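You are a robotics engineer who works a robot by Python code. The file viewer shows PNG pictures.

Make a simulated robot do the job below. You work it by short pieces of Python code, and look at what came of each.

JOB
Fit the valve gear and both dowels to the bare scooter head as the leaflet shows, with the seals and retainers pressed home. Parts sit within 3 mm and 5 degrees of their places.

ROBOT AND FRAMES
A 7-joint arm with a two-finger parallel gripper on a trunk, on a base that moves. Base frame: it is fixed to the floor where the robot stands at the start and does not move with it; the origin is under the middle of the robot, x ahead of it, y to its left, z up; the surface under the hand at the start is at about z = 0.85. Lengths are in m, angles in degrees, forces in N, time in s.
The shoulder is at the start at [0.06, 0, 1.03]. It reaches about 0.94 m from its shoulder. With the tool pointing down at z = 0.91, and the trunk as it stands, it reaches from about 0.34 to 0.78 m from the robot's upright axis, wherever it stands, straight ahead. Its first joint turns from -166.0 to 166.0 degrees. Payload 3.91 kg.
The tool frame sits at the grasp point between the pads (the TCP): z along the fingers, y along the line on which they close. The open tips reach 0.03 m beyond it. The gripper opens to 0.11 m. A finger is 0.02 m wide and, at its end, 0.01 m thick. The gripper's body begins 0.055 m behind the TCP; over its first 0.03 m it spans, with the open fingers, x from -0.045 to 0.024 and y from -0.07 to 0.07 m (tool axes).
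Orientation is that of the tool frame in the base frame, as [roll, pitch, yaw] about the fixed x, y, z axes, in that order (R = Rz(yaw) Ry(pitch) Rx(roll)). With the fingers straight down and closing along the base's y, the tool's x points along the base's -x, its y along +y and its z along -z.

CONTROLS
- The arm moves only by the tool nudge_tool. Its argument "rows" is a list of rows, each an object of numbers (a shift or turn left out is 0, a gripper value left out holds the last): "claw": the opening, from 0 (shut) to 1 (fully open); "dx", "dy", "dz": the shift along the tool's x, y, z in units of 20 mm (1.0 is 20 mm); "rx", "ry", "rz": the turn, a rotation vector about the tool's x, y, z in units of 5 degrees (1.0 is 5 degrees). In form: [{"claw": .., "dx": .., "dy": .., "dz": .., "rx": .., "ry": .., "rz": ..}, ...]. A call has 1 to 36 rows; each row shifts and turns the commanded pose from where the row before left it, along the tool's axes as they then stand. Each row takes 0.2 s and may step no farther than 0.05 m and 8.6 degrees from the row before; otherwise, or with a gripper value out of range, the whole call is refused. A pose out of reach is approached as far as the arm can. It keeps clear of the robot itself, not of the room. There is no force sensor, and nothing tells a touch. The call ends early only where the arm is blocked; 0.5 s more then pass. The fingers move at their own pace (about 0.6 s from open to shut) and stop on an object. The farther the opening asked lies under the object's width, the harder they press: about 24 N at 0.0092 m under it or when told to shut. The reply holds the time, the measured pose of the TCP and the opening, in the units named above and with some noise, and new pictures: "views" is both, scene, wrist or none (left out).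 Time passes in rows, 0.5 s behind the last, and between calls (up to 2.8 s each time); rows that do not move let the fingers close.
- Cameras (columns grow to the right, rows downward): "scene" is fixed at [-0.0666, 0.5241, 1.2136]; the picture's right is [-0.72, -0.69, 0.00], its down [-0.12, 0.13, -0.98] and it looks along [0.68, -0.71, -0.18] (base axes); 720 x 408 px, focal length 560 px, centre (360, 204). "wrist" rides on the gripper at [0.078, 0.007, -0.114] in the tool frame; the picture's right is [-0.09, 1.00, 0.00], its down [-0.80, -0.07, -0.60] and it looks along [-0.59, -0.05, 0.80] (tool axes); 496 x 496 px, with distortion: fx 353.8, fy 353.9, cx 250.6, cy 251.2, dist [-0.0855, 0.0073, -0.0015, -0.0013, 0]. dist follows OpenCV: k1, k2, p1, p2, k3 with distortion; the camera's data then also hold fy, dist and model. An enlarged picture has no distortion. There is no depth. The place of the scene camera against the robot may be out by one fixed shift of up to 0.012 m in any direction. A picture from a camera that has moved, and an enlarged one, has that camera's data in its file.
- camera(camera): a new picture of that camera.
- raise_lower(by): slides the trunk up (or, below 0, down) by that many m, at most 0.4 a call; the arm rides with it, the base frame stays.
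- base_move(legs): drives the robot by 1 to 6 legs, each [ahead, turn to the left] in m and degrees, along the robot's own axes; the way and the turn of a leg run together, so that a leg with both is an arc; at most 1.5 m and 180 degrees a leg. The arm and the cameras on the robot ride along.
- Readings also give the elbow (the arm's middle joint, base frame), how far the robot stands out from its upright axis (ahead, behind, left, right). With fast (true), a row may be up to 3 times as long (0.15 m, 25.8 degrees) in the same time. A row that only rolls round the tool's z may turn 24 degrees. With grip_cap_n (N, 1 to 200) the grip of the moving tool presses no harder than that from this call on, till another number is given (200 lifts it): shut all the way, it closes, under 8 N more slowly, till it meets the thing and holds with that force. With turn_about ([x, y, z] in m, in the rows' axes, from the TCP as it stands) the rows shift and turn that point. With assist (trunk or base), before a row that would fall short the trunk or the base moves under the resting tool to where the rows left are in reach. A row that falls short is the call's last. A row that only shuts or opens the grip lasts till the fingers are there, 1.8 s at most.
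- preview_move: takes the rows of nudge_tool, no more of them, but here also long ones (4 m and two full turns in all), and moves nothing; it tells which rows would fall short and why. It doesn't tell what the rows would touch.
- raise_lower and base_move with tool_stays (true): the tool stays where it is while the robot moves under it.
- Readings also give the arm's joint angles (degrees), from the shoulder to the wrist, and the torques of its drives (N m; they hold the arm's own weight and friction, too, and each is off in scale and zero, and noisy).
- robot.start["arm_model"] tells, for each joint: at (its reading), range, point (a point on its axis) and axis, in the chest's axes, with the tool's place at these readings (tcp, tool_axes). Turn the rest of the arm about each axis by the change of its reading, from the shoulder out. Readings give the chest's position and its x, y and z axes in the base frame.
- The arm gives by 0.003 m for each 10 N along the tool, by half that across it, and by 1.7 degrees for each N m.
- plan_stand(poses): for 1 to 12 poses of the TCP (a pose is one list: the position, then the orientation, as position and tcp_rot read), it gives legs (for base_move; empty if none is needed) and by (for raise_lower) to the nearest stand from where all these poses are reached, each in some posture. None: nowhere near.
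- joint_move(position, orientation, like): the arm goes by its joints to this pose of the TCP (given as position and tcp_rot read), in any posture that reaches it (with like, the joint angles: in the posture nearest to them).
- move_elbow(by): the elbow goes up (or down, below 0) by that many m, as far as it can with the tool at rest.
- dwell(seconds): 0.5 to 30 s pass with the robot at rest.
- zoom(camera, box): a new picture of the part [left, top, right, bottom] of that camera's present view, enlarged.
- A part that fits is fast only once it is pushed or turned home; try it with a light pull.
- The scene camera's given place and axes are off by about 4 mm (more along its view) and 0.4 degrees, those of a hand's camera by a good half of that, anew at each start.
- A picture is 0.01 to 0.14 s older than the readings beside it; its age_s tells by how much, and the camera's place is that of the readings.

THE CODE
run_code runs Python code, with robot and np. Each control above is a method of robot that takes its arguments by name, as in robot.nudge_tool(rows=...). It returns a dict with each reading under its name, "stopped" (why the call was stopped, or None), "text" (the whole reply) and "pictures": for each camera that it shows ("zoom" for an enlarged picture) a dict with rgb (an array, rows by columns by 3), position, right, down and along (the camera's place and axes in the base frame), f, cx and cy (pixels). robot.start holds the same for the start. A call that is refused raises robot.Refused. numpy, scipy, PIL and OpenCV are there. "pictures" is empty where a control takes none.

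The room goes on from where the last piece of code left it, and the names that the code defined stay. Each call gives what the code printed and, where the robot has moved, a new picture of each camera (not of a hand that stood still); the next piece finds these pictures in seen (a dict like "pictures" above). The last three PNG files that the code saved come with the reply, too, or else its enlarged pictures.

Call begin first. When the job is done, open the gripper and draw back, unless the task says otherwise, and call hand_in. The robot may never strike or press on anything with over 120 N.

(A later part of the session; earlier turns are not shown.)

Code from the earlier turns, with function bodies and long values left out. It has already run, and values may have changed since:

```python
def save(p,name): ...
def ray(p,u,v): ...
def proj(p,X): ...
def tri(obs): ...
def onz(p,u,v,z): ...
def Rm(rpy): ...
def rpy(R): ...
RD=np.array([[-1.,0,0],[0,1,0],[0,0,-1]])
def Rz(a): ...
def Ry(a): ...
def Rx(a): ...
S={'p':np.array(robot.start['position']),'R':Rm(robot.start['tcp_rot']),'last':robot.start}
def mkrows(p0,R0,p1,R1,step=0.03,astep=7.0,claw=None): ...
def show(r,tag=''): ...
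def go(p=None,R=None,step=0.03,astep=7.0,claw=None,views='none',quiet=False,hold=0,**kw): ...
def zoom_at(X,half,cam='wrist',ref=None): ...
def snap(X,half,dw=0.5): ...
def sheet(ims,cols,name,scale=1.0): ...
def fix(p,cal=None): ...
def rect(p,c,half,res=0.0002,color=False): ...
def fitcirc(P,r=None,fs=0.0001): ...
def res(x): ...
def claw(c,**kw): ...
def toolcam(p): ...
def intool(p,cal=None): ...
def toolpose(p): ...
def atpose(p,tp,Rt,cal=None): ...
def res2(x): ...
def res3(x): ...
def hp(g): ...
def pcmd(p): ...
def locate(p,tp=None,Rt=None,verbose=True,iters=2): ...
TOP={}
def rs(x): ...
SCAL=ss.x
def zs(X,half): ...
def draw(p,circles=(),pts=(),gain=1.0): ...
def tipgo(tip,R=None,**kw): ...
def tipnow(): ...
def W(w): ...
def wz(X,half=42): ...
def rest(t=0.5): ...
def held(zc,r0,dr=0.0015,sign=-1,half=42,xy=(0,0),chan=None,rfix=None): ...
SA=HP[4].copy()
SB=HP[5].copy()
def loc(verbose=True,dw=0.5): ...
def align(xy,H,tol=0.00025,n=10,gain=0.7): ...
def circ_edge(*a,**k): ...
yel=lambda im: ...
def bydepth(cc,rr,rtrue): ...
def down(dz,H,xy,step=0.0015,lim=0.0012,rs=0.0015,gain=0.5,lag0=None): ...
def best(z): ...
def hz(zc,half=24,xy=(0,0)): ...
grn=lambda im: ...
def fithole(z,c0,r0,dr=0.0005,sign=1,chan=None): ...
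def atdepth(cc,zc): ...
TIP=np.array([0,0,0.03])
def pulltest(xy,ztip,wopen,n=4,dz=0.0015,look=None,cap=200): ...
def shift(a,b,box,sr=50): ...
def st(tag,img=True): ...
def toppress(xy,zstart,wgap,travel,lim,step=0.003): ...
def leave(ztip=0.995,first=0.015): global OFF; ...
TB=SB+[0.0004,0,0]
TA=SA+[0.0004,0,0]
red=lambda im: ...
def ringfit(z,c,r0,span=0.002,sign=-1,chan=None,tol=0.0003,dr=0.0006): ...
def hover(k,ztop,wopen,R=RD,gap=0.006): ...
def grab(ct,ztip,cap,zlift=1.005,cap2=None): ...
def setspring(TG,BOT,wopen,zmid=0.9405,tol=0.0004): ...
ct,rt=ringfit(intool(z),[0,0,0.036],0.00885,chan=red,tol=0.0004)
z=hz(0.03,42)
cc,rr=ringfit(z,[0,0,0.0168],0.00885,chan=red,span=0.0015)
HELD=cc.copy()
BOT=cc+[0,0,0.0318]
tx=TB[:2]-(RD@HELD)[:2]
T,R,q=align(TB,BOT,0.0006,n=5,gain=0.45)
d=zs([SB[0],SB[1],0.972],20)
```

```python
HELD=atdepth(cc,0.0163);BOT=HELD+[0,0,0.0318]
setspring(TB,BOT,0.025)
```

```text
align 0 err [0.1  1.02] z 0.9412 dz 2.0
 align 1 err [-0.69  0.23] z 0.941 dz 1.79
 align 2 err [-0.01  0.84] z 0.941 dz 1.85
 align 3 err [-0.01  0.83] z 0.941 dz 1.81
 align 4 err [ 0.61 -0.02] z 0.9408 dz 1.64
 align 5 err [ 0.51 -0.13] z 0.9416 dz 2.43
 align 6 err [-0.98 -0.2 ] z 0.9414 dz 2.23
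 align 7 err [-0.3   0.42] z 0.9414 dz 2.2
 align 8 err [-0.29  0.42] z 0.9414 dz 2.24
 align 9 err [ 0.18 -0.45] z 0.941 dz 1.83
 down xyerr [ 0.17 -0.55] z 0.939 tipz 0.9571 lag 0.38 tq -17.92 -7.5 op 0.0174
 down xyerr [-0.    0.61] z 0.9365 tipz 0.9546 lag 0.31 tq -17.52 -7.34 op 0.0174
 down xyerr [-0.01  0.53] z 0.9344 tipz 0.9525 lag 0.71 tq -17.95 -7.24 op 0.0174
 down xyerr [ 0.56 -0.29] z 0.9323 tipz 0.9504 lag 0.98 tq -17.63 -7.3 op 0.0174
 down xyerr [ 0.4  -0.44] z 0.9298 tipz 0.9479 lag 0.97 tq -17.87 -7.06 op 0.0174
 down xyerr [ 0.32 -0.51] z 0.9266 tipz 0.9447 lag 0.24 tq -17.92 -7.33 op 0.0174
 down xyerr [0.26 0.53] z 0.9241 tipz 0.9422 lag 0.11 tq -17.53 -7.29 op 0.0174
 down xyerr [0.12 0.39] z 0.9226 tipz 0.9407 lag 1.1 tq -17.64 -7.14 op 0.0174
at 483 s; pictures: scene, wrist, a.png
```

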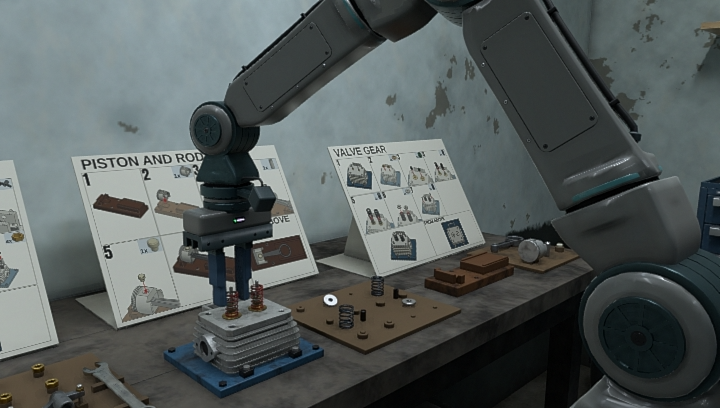

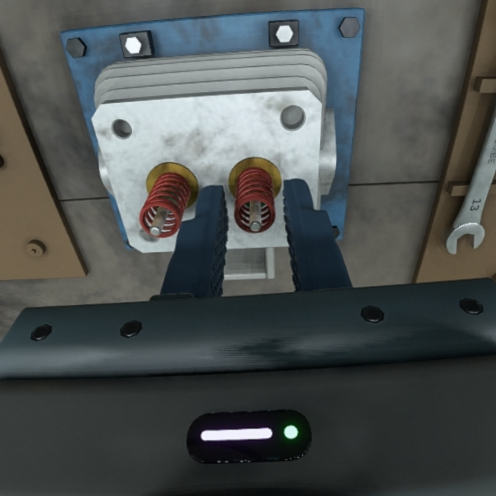

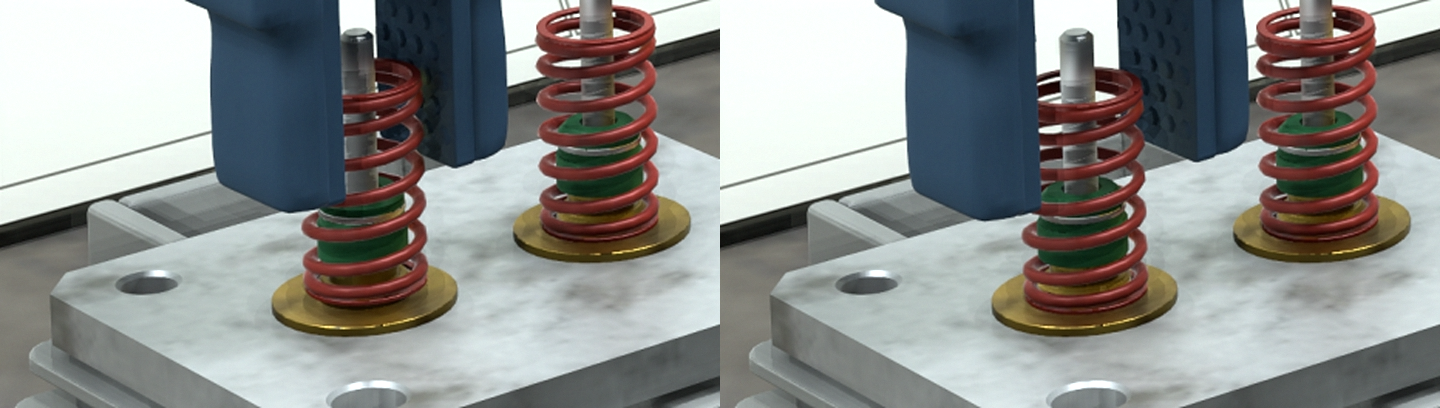

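```python
sp=fix(robot.start['pictures']['scene'],SCAL)
for n,uv in [('valve bl',(377,277)),('valve br',(486,243)),('piston bl',(117,329)),('piston br',(319,274))]: print(n,onz(sp,*uv,0.851))
leave(1.005,0.02)
blu=lambda im: im[...,2]
c,z=hover('out1',0.889,0.033)
ct,rt=ringfit(intool(z),[0,0,0.036],0.0119,chan=lambda im: im[...,2]-im[...,0],tol=0.0006)
sheet([draw(intool(z),[(ct,rt)],[],1.8),draw(zs(c-[0,0,0.008],22),pts=[tipnow()],gain=1.5)],2,'a.png')
```

```text
valve bl [ 0.681  -0.3226  0.851 ]
valve br [ 0.6711 -0.7367  0.851 ]
piston bl [0.7953 0.1706 0.851 ]
piston br [ 0.7813 -0.251   0.851 ]
loc n 46 med 0.025 true [0.5641 0.1089 1.0339] true-cmd [-1.78  0.23  2.06] rot [-0.12 -0.    0.24]
 t 490.3 pos [0.5341, -0.0818, 0.9261] rot [-179.8, 0.0, -179.7] open 0.0334 err_mm [-1.5  1.5  2.9] stopped None
ring [ 2.31 -0.08 36.  ] 12.06 43
at 491 s; pictures: scene, wrist, a.png
```

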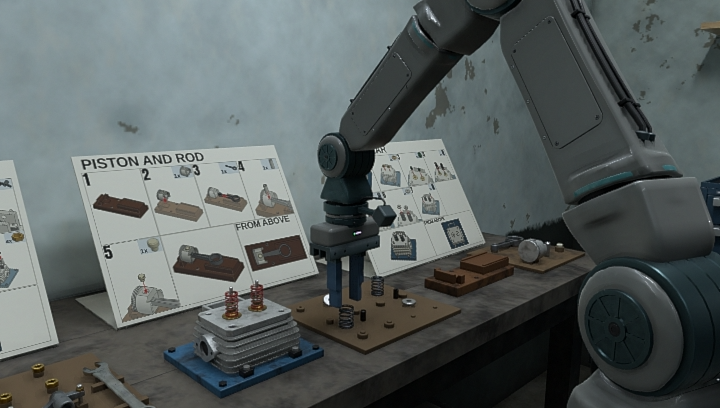

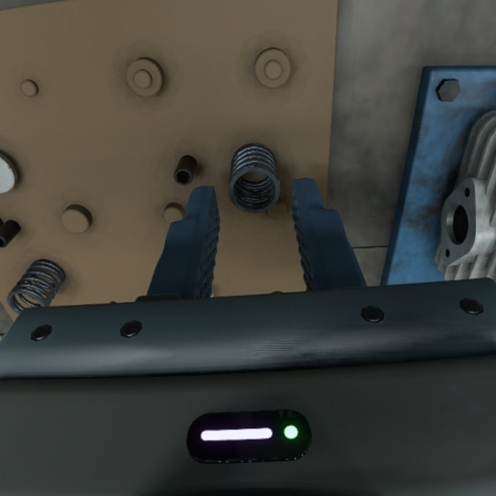

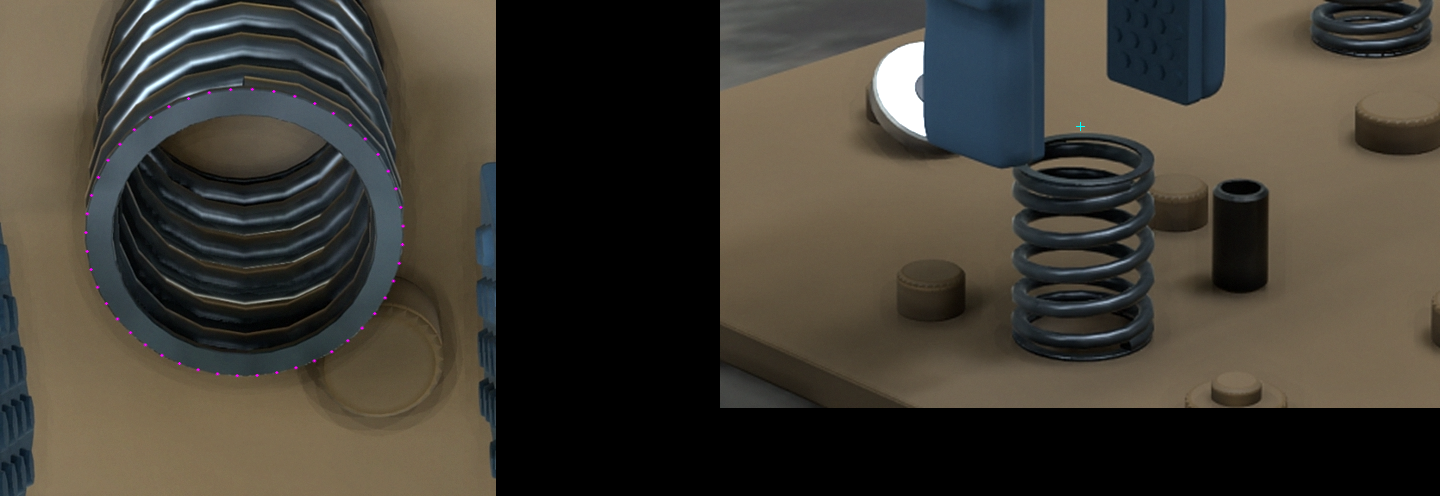

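```python
bmr=lambda im: im[...,2]-im[...,0]
grab(ct,0.877,7,cap2=14)
z=hz(0.03,50)
cc,rr=ringfit(z,[0,0,0.018],0.01205,chan=bmr,span=0.0015)
HELD=cc.copy();BOT=cc+[0,0,0.0318]
tx=TA[:2]-(RD@HELD)[:2]
tipgo([tx[0],tx[1],1.015],step=0.025)
T,R,q=loc();zz=atpose(wz([SA[0],SA[1]+0.02,0.95],70),T,R)
rmb=lambda im: im[...,0]-im[...,1]
ia,ra=ringfit(zz,[TA[0],TA[1],0.9532],0.00885,chan=rmb,span=0.001)
ib,rb=ringfit(zz,[TB[0],TB[1],0.9532],0.00885,chan=rmb,span=0.001)
print((ia-TA)*1000,(ib-TB)*1000)
tipgo([tx[0],tx[1],0.9865],step=0.005)
T,R,q=align(TA,BOT,0.0006,n=5,gain=0.45)
d=zs([SA[0],SA[1],0.968],24)
sheet([draw(z,[(cc,rr),(BOT,rr)],gain=1.5),draw(d,[(T+R@HELD,rr),(T+R@BOT,rr),(SA,0.0025),([TA[0],TA[1],0.9532],0.00885)],gain=1.3),draw(zz,[(ia,ra),(ib,rb)])],2,'a.png')
```

```text
t 492.1 pos [0.5333, -0.0841, 0.907] rot [-179.8, 0.1, -179.7] open 0.0334 err_mm [-0.5 -0.7  1.8] stopped None
 t 494.4 pos [0.5335, -0.0841, 0.9071] rot [-179.8, 0.1, -179.7] open 0.0245 err_mm [-0.3 -0.7  1.9] stopped None
 t 495.5 pos [0.5321, -0.0842, 0.9073] rot [-179.8, 0.1, -179.7] open 0.0242 err_mm [-1.7 -0.8  2.1] stopped None
 t 499.2 pos [0.532, -0.0835, 1.035] rot [-179.8, 0.1, -179.7] open 0.0242 err_mm [-1.8 -0.1  1.8] stopped None
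ring [-0.11 -0.09 18.  ] 12.12 33
 t 501.0 pos [0.5652, 0.0684, 1.0458] rot [-179.7, 0.1, -179.7] open 0.0242 err_mm [-0.5  2.5  2.6] stopped None
loc n 41 med 0.024 true [0.5651 0.0657 1.0454] true-cmd [-0.58 -0.24  2.2 ] rot [0.01 0.05 0.28]
ring [563.93  66.03 953.2 ] 8.82 28
ring [564.84 107.58 953.2 ] 8.81 39
[-0.1076 -0.0273 -8.1709] [-0.1234 -0.4042 -8.2479]
 t 503.1 pos [0.565, 0.0658, 1.0175] rot [-179.8, 0.1, -179.7] open 0.0242 err_mm [-0.7 -0.1  2.8] stopped None
 align 0 err [-1.46  0.72] z 0.9675 dz 2.52
 align 1 err [-0.85 -0.09] z 0.9673 dz 2.35
 align 2 err [-0.2   0.53] z 0.9672 dz 2.24
at 506 s; pictures: scene, wrist, a.png
```

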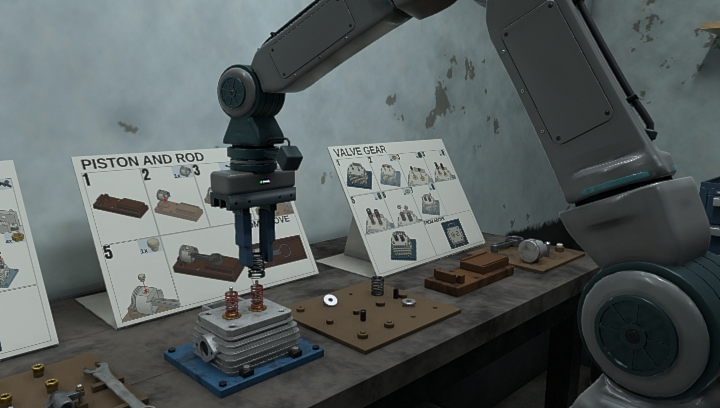

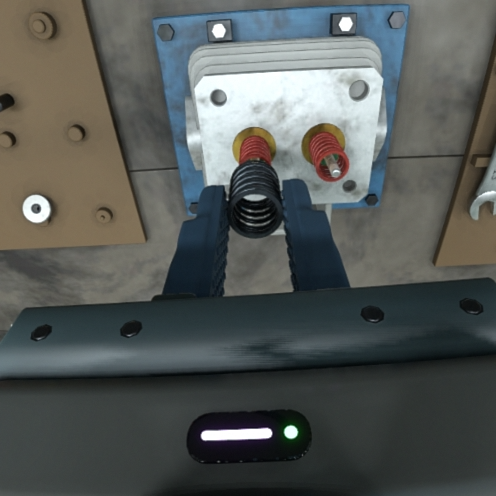

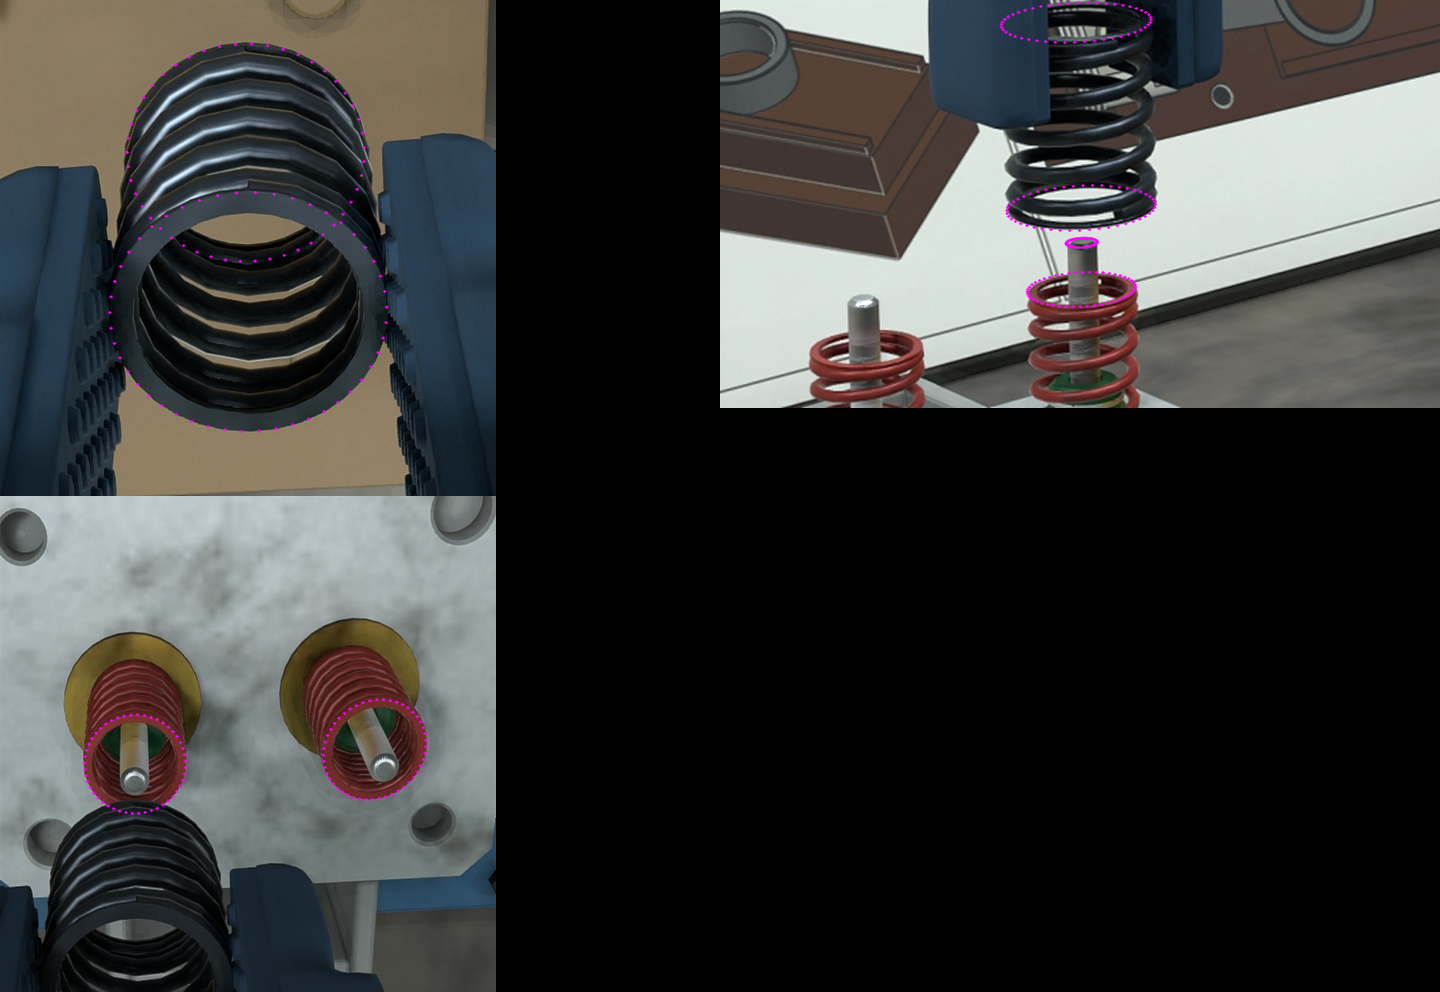

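```python
HELD=atdepth(cc,0.0176);BOT=HELD+[0,0,0.0318]
setspring(TA,BOT,0.031,zmid=0.9555,tol=0.00045)
```

```text
align 0 err [0.19 0.74] z 0.9559 dz 2.68
 align 1 err [0.22 0.71] z 0.9559 dz 2.67
 align 2 err [-0.6  -0.07] z 0.9567 dz 3.41
 align 3 err [-0.62 -0.06] z 0.9567 dz 3.45
 align 4 err [0.05 0.57] z 0.9556 dz 2.36
 align 5 err [-0.09 -0.96] z 0.9554 dz 2.12
 align 6 err [ 0.56 -0.35] z 0.9552 dz 2.0
 align 7 err [ 0.57 -0.34] z 0.9552 dz 1.93
 align 8 err [-0.19  0.28] z 0.956 dz 2.79
 down xyerr [-0.29  0.1 ] z 0.9532 tipz 0.9726 lag -0.37 tq -17.01 -7.58 op 0.0242
 down xyerr [-0.34 -0.07] z 0.9505 tipz 0.9699 lag -0.61 tq -17.28 -7.64 op 0.0242
 down xyerr [-0.38 -0.18] z 0.9483 tipz 0.9677 lag -0.31 tq -17.38 -7.26 op 0.0242
 down xyerr [ 0.93 -0.3 ] z 0.9452 tipz 0.9646 lag -0.98 tq -17.11 -7.57 op 0.0242
 down xyerr [0.19 0.35] z 0.9431 tipz 0.9625 lag -0.64 tq -17.25 -7.32 op 0.0242
 down xyerr [0.05 0.15] z 0.9403 tipz 0.9597 lag -0.98 tq -16.9 -7.4 op 0.0242
 down xyerr [0.03 0.08] z 0.9381 tipz 0.9575 lag -0.65 tq -17.44 -7.57 op 0.0242
 down xyerr [-0.04 -0.01] z 0.936 tipz 0.9554 lag -0.33 tq -17.68 -7.3 op 0.0242
 down xyerr [-0.12 -0.11] z 0.9329 tipz 0.9523 lag -0.98 tq -17.74 -7.25 op 0.0242
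 down xyerr [0.5  0.49] z 0.9307 tipz 0.9501 lag -0.62 tq -17.34 -7.32 op 0.0242
 down xyerr [0.33 0.33] z 0.9281 tipz 0.9475 lag -0.76 tq -17.24 -7.17 op 0.0242
 down xyerr [-0.47 -0.46] z 0.9259 tipz 0.9453 lag -0.48 tq -17.65 -7.18 op 0.0242
 down xyerr [-0.24 -0.46] z 0.9233 tipz 0.9427 lag -0.71 tq -17.3 -7.35 op 0.0242
 down xyerr [0.39 0.14] z 0.9211 tipz 0.9405 lag -0.37 tq -17.32 -7.03 op 0.0242
at 531 s; pictures: scene, wrist, a.png
```

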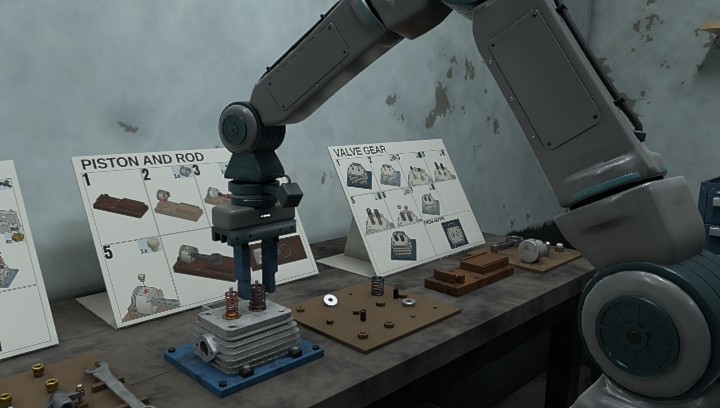

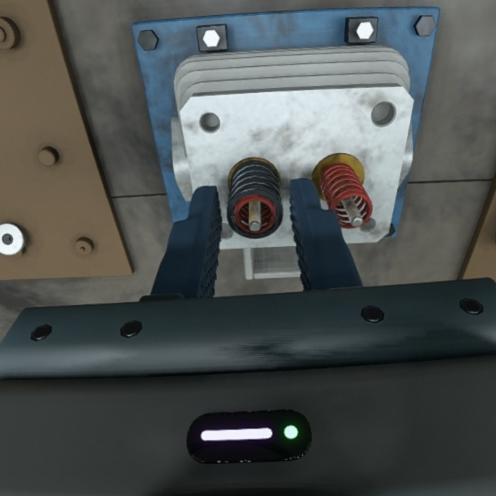

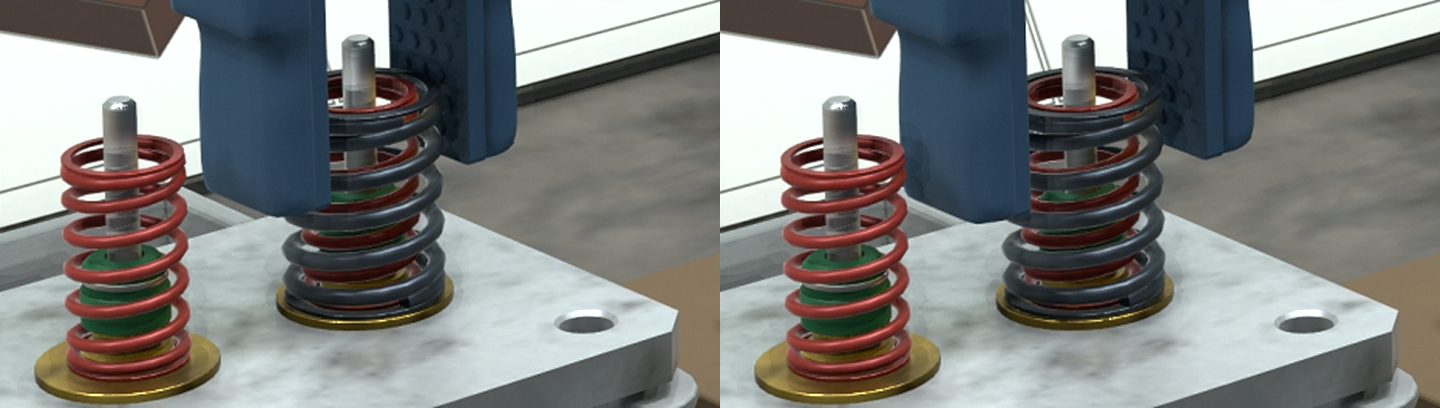

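```python
leave(1.005,0.02)
c,z=hover('out2',0.889,0.033)
ct,rt=ringfit(intool(z),[0,0,0.036],0.01205,chan=bmr,tol=0.0004)
grab(ct,0.877,7,cap2=14)
z=hz(0.03,50)
cc,rr=ringfit(z,[0,0,0.0177],0.01205,chan=bmr,span=0.0015)
HELD=cc.copy();BOT=cc+[0,0,0.0318]
tx=TB[:2]-(RD@HELD)[:2]
tipgo([tx[0],tx[1],1.005],step=0.025)
tipgo([tx[0],tx[1],0.9865],step=0.005)
TB2=TB+[0,-0.00025,0]
T,R,q=align(TB2,BOT,0.0006,n=5,gain=0.45)
d=zs([SB[0],SB[1],0.968],24)
sheet([draw(z,[(cc,rr),(BOT,rr)],gain=1.5),draw(d,[(T+R@HELD,rr),(T+R@BOT,rr),(SB,0.0025),(ib,0.00885)],gain=1.3)],2,'a.png')
```

```text
loc n 42 med 0.031 true [0.5639 0.0659 1.0355] true-cmd [-0.87 -0.42  2.28] rot [0.02 0.04 0.3 ]
 t 540.6 pos [0.5988, -0.231, 0.925] rot [-179.8, 0.0, -179.9] open 0.0329 err_mm [-1.3  0.7  2. ] stopped None
ring [ 0.18 -1.07 36.  ] 12.17 45
 t 542.6 pos [0.5991, -0.2303, 0.907] rot [-179.8, 0.1, -179.9] open 0.0329 err_mm [-0.8  2.2  2. ] stopped None
 t 545.1 pos [0.5993, -0.2305, 0.9066] rot [-179.8, 0.0, -179.9] open 0.0245 err_mm [-0.6  2.   1.6] stopped None
 t 546.1 pos [0.5994, -0.2305, 0.9066] rot [-179.8, 0.0, -179.9] open 0.024 err_mm [-0.5  2.   1.6] stopped None
 t 549.7 pos [0.598, -0.2314, 1.035] rot [-179.8, 0.0, -179.9] open 0.024 err_mm [-1.9  1.1  2. ] stopped None
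ring [ 0.25  0.05 17.7 ] 12.13 36
 t 553.1 pos [0.5635, 0.1094, 1.0353] rot [-179.8, 0.0, -179.9] open 0.024 err_mm [-2.6  1.   2.3] stopped None
 t 554.2 pos [0.5642, 0.1089, 1.018] rot [-179.8, 0.0, -179.9] open 0.024 err_mm [-1.9  0.5  3.5] stopped None
 align 0 err [ 0.65 -1.45] z 0.9677 dz 2.7
 align 1 err [ 0.59 -0.16] z 0.9676 dz 2.57
 align 2 err [ 0.57 -0.18] z 0.9675 dz 2.52
at 556 s; pictures: scene, wrist, a.png
```

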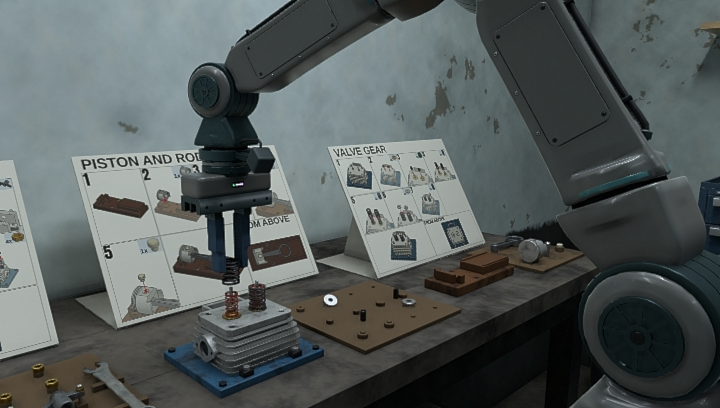

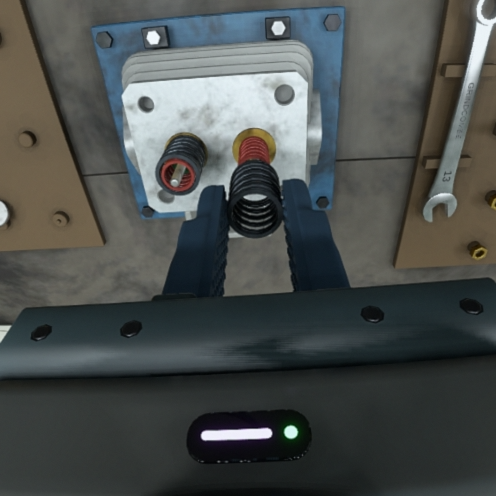

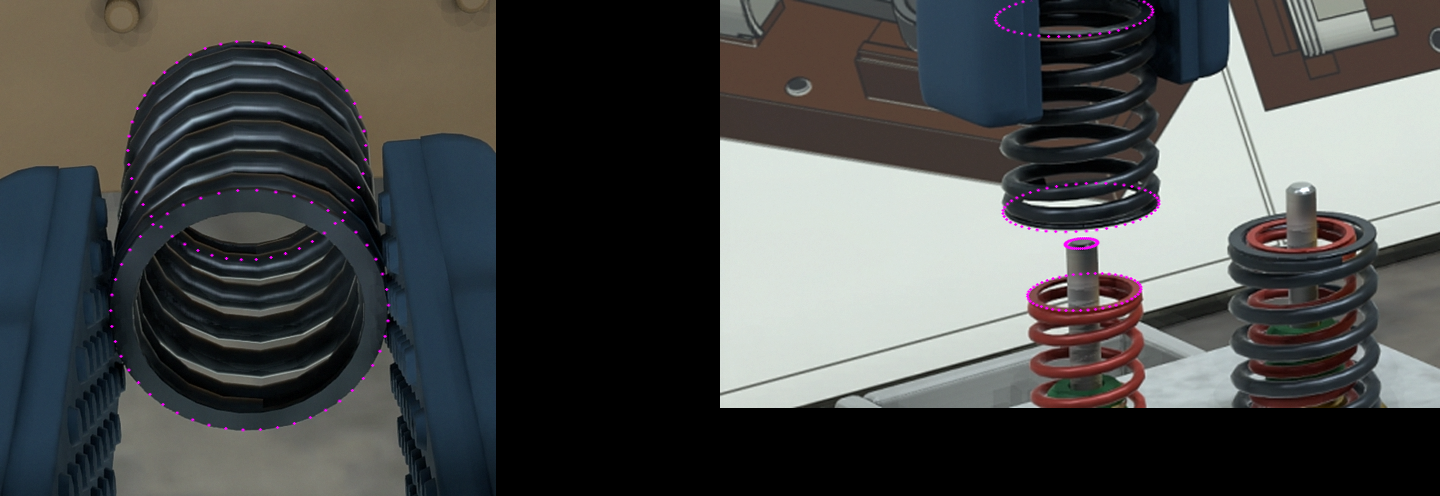

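```python
HELD=atdepth(cc,0.0174);BOT=HELD+[0,0,0.0318]
setspring(TB2,BOT,0.029,zmid=0.9555,tol=0.00045)
```

```text
align 0 err [-0.47  0.1 ] z 0.9555 dz 2.5
 align 1 err [-0.47  0.1 ] z 0.9556 dz 2.62
 align 2 err [ 0.74 -0.07] z 0.9553 dz 2.29
 align 3 err [-0.02  0.55] z 0.955 dz 2.0
 align 4 err [-0.02  0.54] z 0.955 dz 2.05
 align 5 err [-0.12 -0.03] z 0.9549 dz 1.92
 down xyerr [-0.39 -0.29] z 0.9531 tipz 0.9723 lag 0.65 tq -16.85 -7.72 op 0.024
 down xyerr [-0.41 -0.47] z 0.9511 tipz 0.9703 lag 0.98 tq -17.63 -7.5 op 0.024
 down xyerr [ 0.31 -0.07] z 0.9483 tipz 0.9675 lag 0.58 tq -17.23 -7.49 op 0.024
 down xyerr [ 0.26 -0.19] z 0.946 tipz 0.9652 lag 0.7 tq -17.63 -7.54 op 0.024
 down xyerr [ 0.15 -0.4 ] z 0.9432 tipz 0.9624 lag 0.27 tq -17.45 -7.44 op 0.024
 down xyerr [-0.61  0.23] z 0.9412 tipz 0.9604 lag 0.61 tq -17.42 -7.32 op 0.024
 down xyerr [-0.49 -0.11] z 0.9396 tipz 0.9588 lag 1.46 tq -17.6 -7.3 op 0.024
 down xyerr [0.23 0.15] z 0.9369 tipz 0.9561 lag 1.11 tq -17.73 -7.24 op 0.024
 down xyerr [ 0.11 -0.03] z 0.9342 tipz 0.9534 lag 0.75 tq -17.72 -7.37 op 0.024
 down xyerr [-0.03 -0.19] z 0.9327 tipz 0.9519 lag 1.65 tq -17.8 -7.45 op 0.024
 down xyerr [-0.18 -0.36] z 0.9298 tipz 0.949 lag 1.18 tq -17.93 -7.08 op 0.024
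 down xyerr [-0.32 -0.51] z 0.9273 tipz 0.9465 lag 1.09 tq -17.79 -7.34 op 0.024
 down xyerr [0.31 0.1 ] z 0.9241 tipz 0.9433 lag 0.22 tq -17.98 -7.36 op 0.024
 down xyerr [0.26 0.01] z 0.9219 tipz 0.9411 lag 0.44 tq -18.01 -7.07 op 0.024
at 579 s; pictures: scene, wrist, a.png
```

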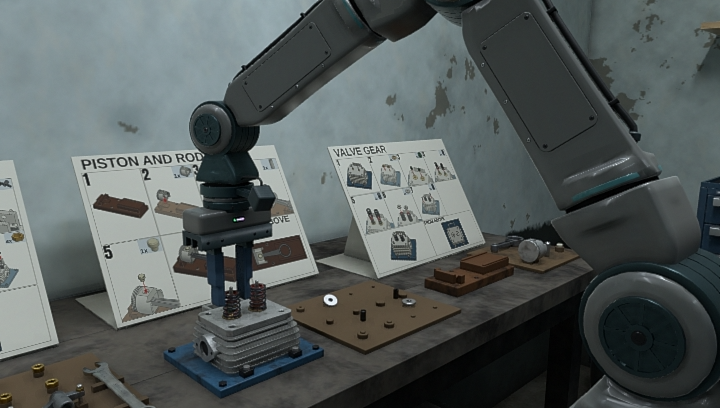

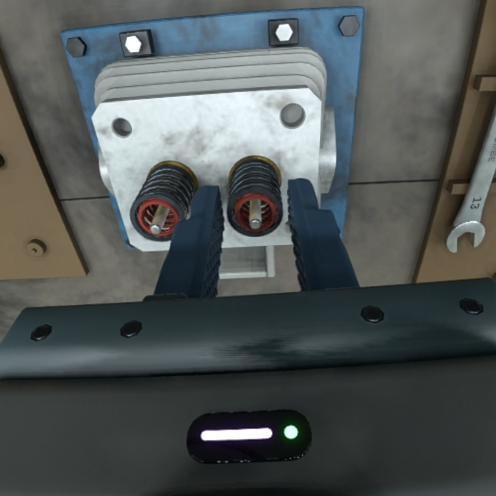

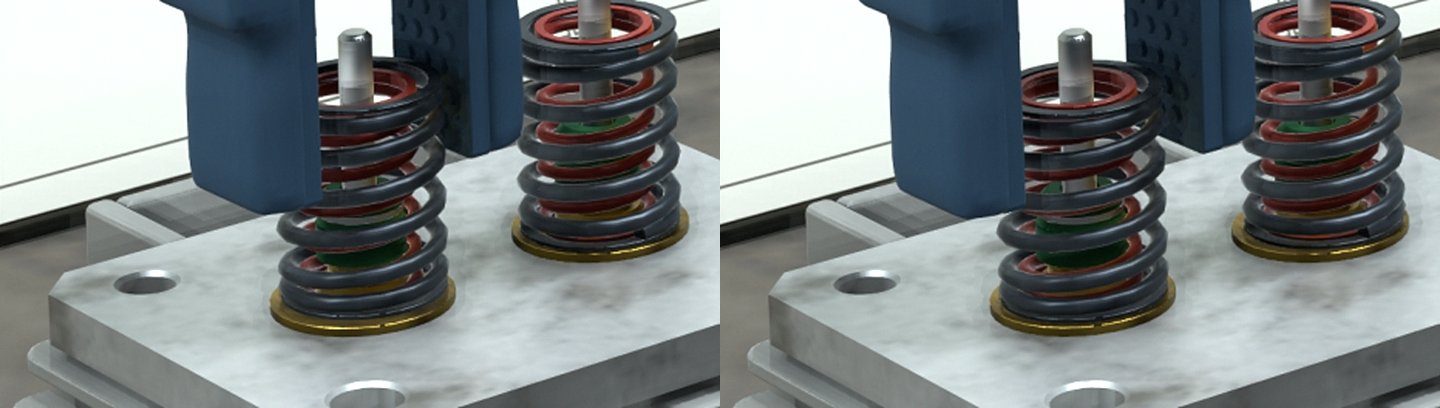

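```python
leave(1.005,0.02)
a1=zs(TOP['ret2']-[0,0,0.003],12);a2=zs(TOP['ret1']-[0,0,0.003],12)
c,z=hover('ret2',0.8656,0.034,gap=0.008)
ct,rt=ringfit(intool(z),[0,0,0.038],0.0118,tol=0.0008,dr=0.001)
ch,rh=ringfit(intool(z),ct,0.0045,tol=0.0008,sign=1,span=0.001)
sheet([draw(a1,gain=1.3),draw(a2,gain=1.0),draw(intool(z),[(ct,rt),(ch,rh)],[],1.2),draw(zs(c,20),pts=[tipnow()],gain=1.5)],2,'a.png')
```

```text
loc n 34 med 0.019 true [0.5652 0.1084 1.0342] true-cmd [-1.09  0.82  1.21] rot [-0.06  0.07  0.1 ]
 t 589.0 pos [0.5229, -0.229, 0.9047] rot [-179.8, 0.0, -179.9] open 0.0342 err_mm [0.3 0.2 2. ] stopped None
ring [ 1.65  0.78 38.  ] 11.78 39
ring [ 1.61  0.79 38.  ] 4.57 48
at 589 s; pictures: scene, wrist, a.png
```

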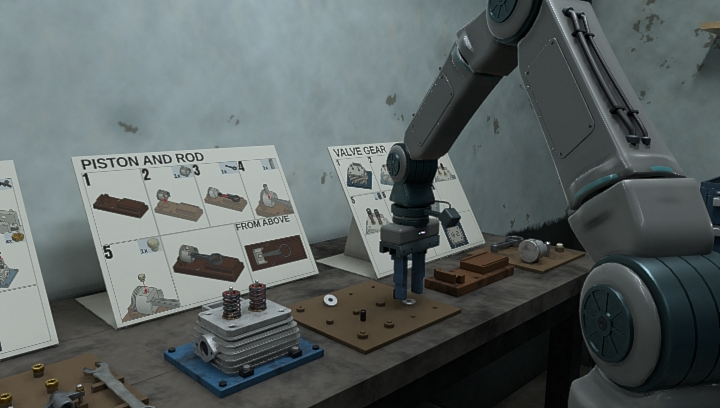

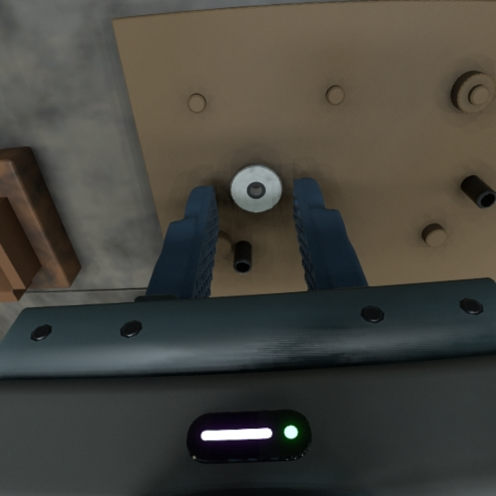

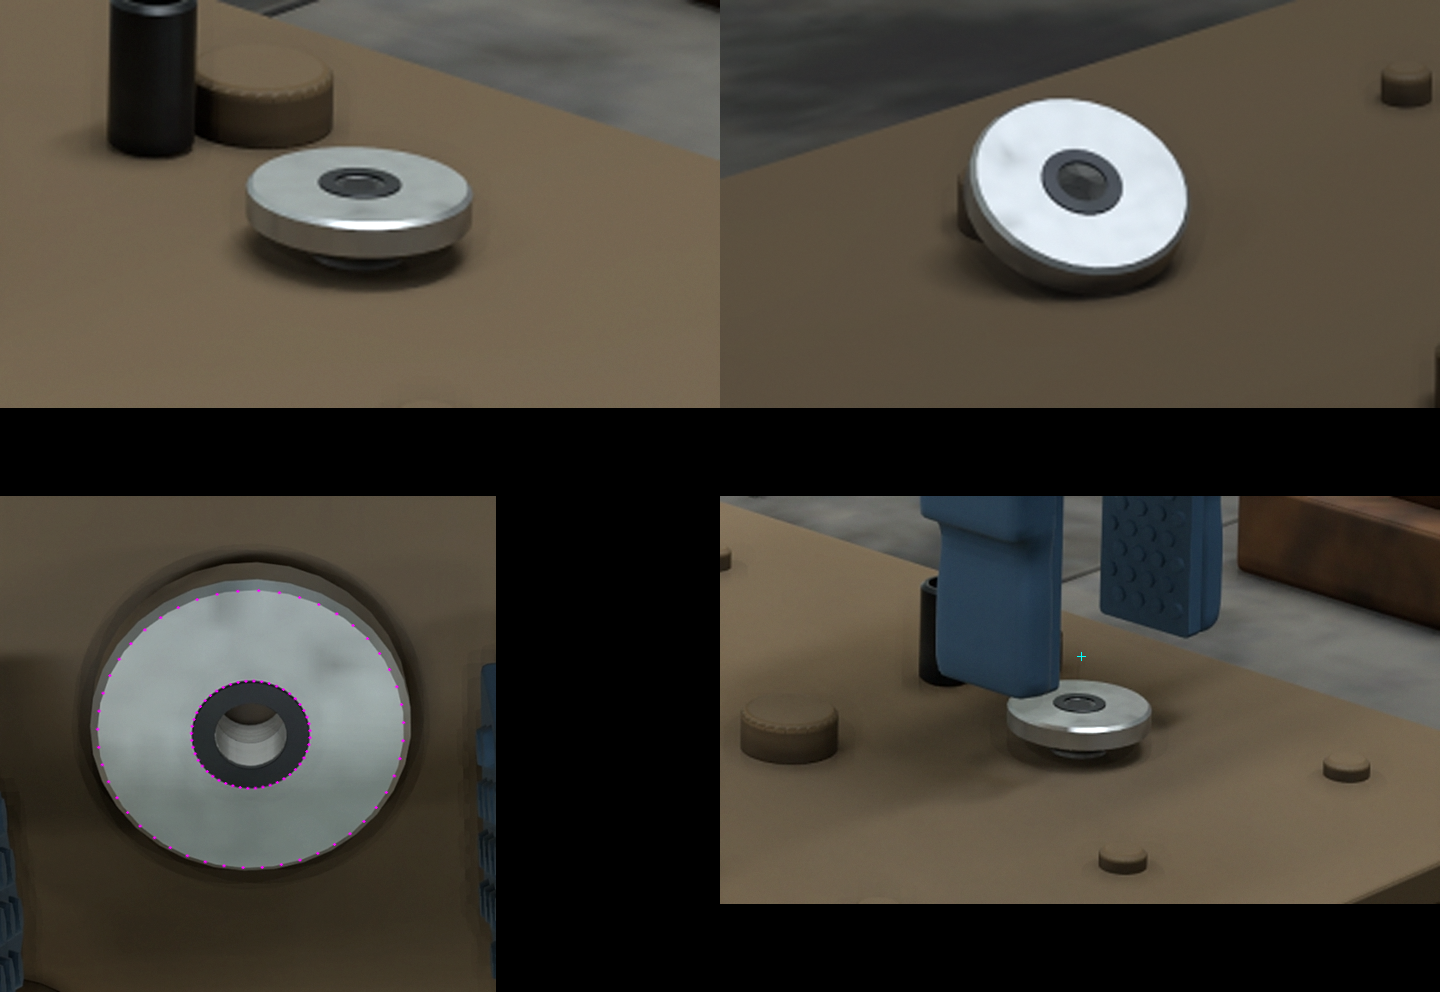

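```python
grab(ch,0.8603,10,zlift=0.995,cap2=200)
z=hz(0.025,36)
cc,rr=ringfit(z,[0,0,0.0245],0.00457,sign=1,span=0.0015)
co,ro=ringfit(z,cc,0.0118,span=0.0005,tol=0.0004)
HELD=cc.copy();BOT=cc+[0,0,0.0086]
tx=TA[:2]-(RD@HELD)[:2]
tipgo([tx[0],tx[1],0.995],step=0.025)
tipgo([tx[0],tx[1],0.969],step=0.005)
T,R,q=align(TA,BOT,0.0005,n=6,gain=0.45)
d=zs([SA[0],SA[1],0.965],17)
sheet([draw(z,[(cc,rr),(co,ro)],gain=1.3),draw(d,[(T+R@HELD,0.0118),(T+R@BOT,0.006),(TA,0.0025)],gain=1.3)],2,'a.png')
```

```text
t 590.7 pos [0.5212, -0.2292, 0.8912] rot [-179.8, 0.0, -179.9] open 0.0342 err_mm [-0.1 -0.7  1.8] stopped None
 t 593.0 pos [0.5208, -0.2296, 0.891] rot [-179.8, 0.0, -179.9] open 0.0241 err_mm [-0.5 -1.1  1.6] stopped None
 t 594.0 pos [0.5209, -0.2296, 0.891] rot [-179.8, 0.0, -179.9] open 0.0237 err_mm [-0.4 -1.1  1.6] stopped None
 t 597.9 pos [0.5199, -0.2292, 1.0242] rot [-179.8, 0.0, -179.9] open 0.0237 err_mm [-1.4 -0.7  0.1] stopped None
ring [-0.1   0.07 24.5 ] 4.6 48
ring [-0.09  0.09 24.5 ] 11.87 36
 t 600.8 pos [0.5647, 0.065, 1.0284] rot [-179.9, 0.3, -179.9] open 0.0237 err_mm [-0.3 -0.2  4.3] stopped None
 t 602.4 pos [0.5636, 0.0655, 1.0001] rot [-179.9, 0.2, -179.9] open 0.0237 err_mm [-1.4  0.3  2. ] stopped None
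 align 0 err [-0.61  1.02] z 0.9677 dz 2.71
 align 1 err [-0.7   1.01] z 0.9677 dz 2.73
 align 2 err [ 0.02 -0.  ] z 0.9675 dz 2.47
at 605 s; pictures: scene, wrist, a.png
```

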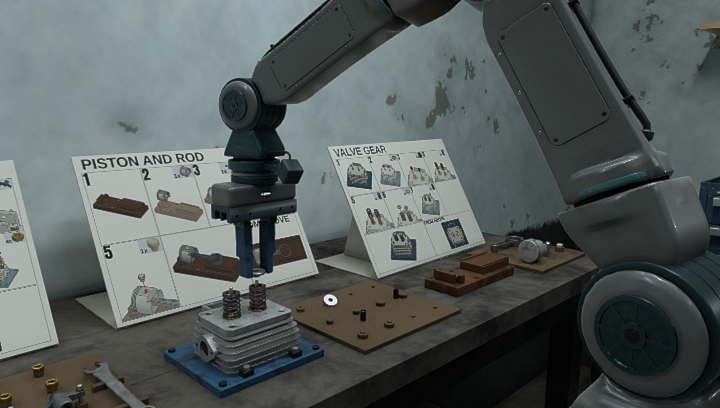

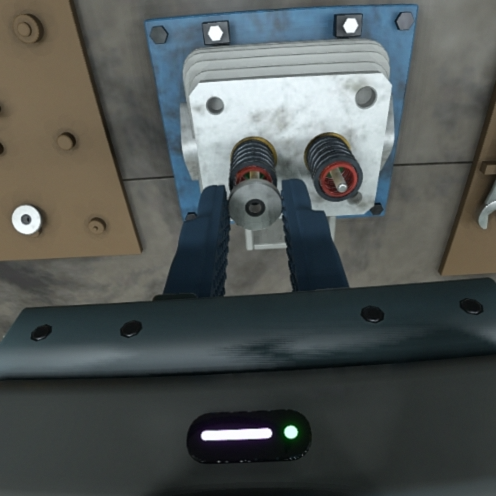

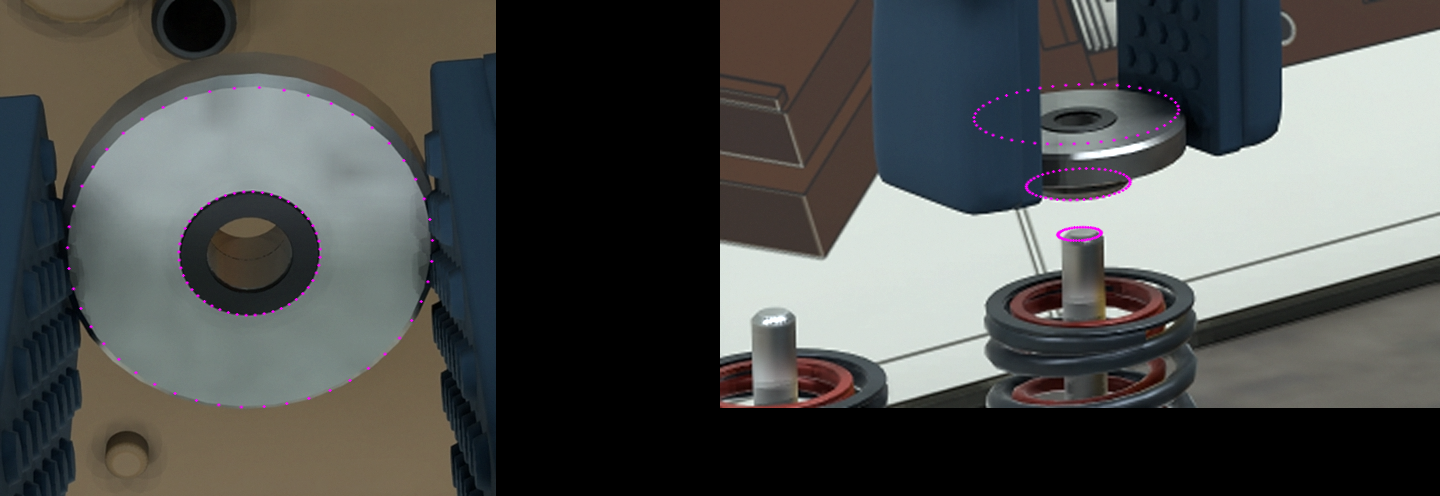

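```python
HELD=atdepth(cc,0.0247);BOT=HELD+[0,0,0.0083]
T,R,q=down(0.004,BOT,TA,step=0.002,rs=0.002,gain=0.3)
T,R,q=align(TA,BOT,0.00035,n=12,gain=0.35)
T,R,q=down((T+R@HELD)[2]-0.9605,HELD,TA,step=0.0022,rs=0.0022,gain=0.2,lim=0.0017)
zz=atpose(wz([SA[0],SA[1],0.96],36),T,R)
d=zs([SA[0],SA[1],0.957],17)
sheet([draw(zz,[(T+R@HELD,0.0118)],gain=1.3),draw(d,gain=1.3)],2,'a.png')
```

```text
down xyerr [-0.12 -0.09] z 0.9653 tipz 0.9683 lag -0.25 tq -17.09 -7.43 op 0.0237
 down xyerr [ 0.35 -1.09] z 0.9639 tipz 0.9669 lag 0.31 tq -17.34 -7.31 op 0.0237
 align 0 err [ 0.31 -1.  ] z 0.964 dz 2.86
 align 1 err [-0.46 -0.34] z 0.9638 dz 2.69
 align 2 err [-0.47 -0.37] z 0.9637 dz 2.64
 align 3 err [0.22 0.28] z 0.9636 dz 2.54
 align 4 err [0.16 0.15] z 0.9624 dz 1.36
 down xyerr [0.09 0.08] z 0.9696 tipz 0.9643 lag 0.89 tq -17.13 -7.36 op 0.0237
 down xyerr [ 0.12 -0.03] z 0.9674 tipz 0.9621 lag 0.81 tq -16.93 -7.5 op 0.0237
 down xyerr [ 0.07 -0.11] z 0.9652 tipz 0.9599 lag 0.65 tq -17.19 -7.26 op 0.0237
 down xyerr [ 0.09 -0.2 ] z 0.9638 tipz 0.9585 lag 1.26 tq -17.18 -7.12 op 0.0237
 down xyerr [ 0.08 -0.21] z 0.9616 tipz 0.9563 lag 1.13 tq -17.16 -7.62 op 0.0237
at 616 s; pictures: scene, wrist, a.png
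```

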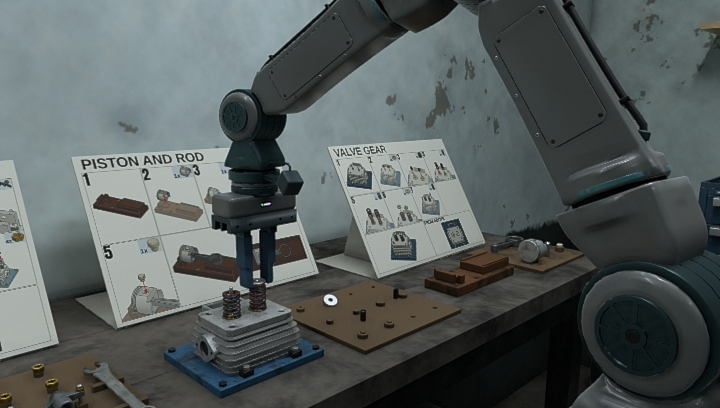

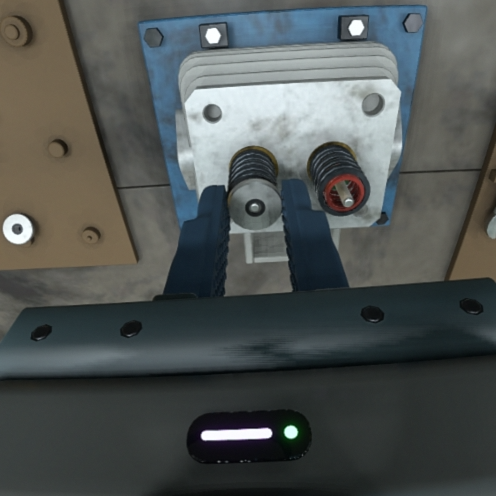

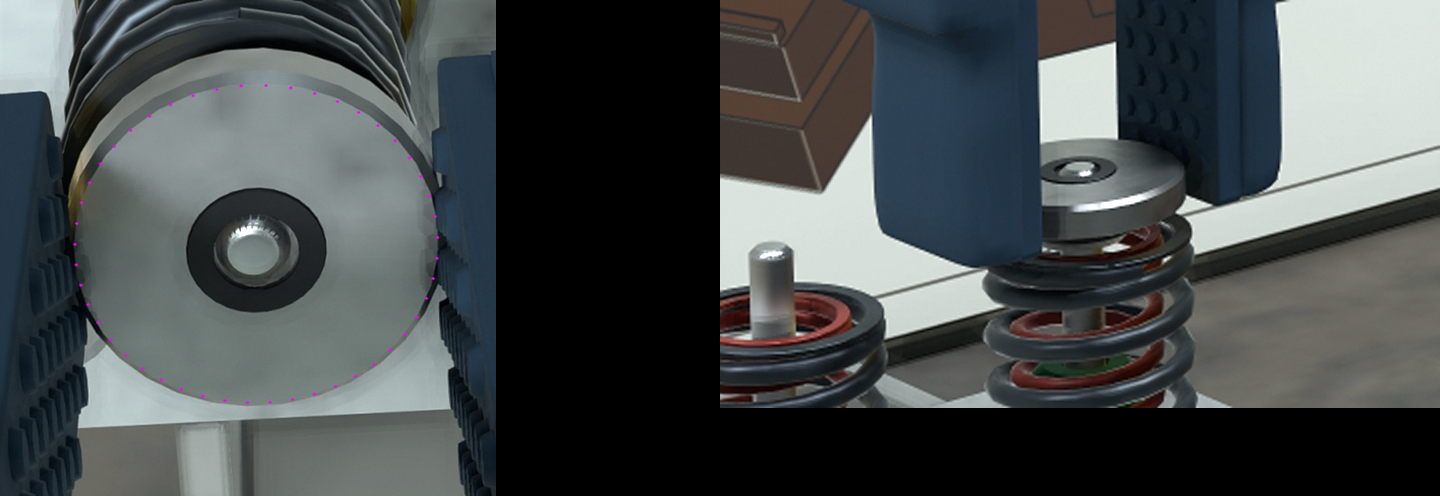

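```python
T,R,q=down(0.002,HELD,TA,step=0.0022,rs=0.0022,gain=0.2,lim=0.0017)
claw(W(0.030),grip_cap_n=200);rest(0.8)
LOOK=[SA[0],SA[1],0.953]
loose=zs(LOOK,17)
T,R,q=loc(False);go(S['p']+np.array([TA[0],TA[1],0.9635])-(T+R@TIP),step=0.004,quiet=True)
align(TA,TIP,0.0005,n=6,gain=0.4)
claw(W(0.009));rest();P_UP=S['p'].copy()
loose2=zs(LOOK,17)
T,R,q=down(0.021,TIP,TA,step=0.0015,rs=0.0015,gain=0.0,lim=0.0135)
i2=zs(LOOK,17)
sheet([draw(loose,gain=1.3),draw(loose2,gain=1.3),draw(i2,gain=1.3)],2,'a.png')
```

```text
down xyerr [ 0.11 -0.2 ] z 0.959 tipz 0.9537 lag -0.58 tq -17.26 -7.64 op 0.0237
 align 0 err [ 0.34 -0.33] z 0.9637 dz 2.01
 down xyerr [0.97 0.23] z 0.9625 tipz 0.9625 lag -0.62 tq -17.07 -7.33 op 0.0095
 down xyerr [0.94 0.13] z 0.9614 tipz 0.9614 lag -0.16 tq -17.17 -7.39 op 0.0095
 down xyerr [0.1  0.75] z 0.96 tipz 0.96 lag -0.09 tq -17.07 -7.31 op 0.0095
 down xyerr [0.02 0.59] z 0.9587 tipz 0.9587 lag 0.07 tq -17.04 -7.21 op 0.0095
 down xyerr [0.13 0.34] z 0.9582 tipz 0.9582 lag 1.14 tq -14.99 -5.92 op 0.0095
 down xyerr [0.15 0.31] z 0.9582 tipz 0.9582 lag 2.62 tq -13.53 -5.21 op 0.009
 down xyerr [0.15 0.27] z 0.9581 tipz 0.9581 lag 4.06 tq -12.42 -4.94 op 0.009
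 down xyerr [0.16 0.26] z 0.9581 tipz 0.9581 lag 5.54 tq -10.56 -3.63 op 0.009
 down xyerr [0.16 0.28] z 0.9582 tipz 0.9582 lag 7.09 tq -9.53 -2.94 op 0.009
 down xyerr [0.2  0.25] z 0.9582 tipz 0.9582 lag 8.59 tq -7.12 -1.94 op 0.009
 down xyerr [0.1  0.26] z 0.9582 tipz 0.9582 lag 10.1 tq -5.36 -0.34 op 0.009
 down xyerr [0.2  0.24] z 0.9582 tipz 0.9582 lag 11.63 tq -4.15 -0.11 op 0.009
 down xyerr [0.14 0.22] z 0.9582 tipz 0.9582 lag 13.12 tq -2.21 1.32 op 0.009
 down xyerr [0.21 0.21] z 0.9582 tipz 0.9582 lag 14.57 tq -0.07 2.43 op 0.009
 contact
at 634 s; pictures: scene, wrist, a.png
```

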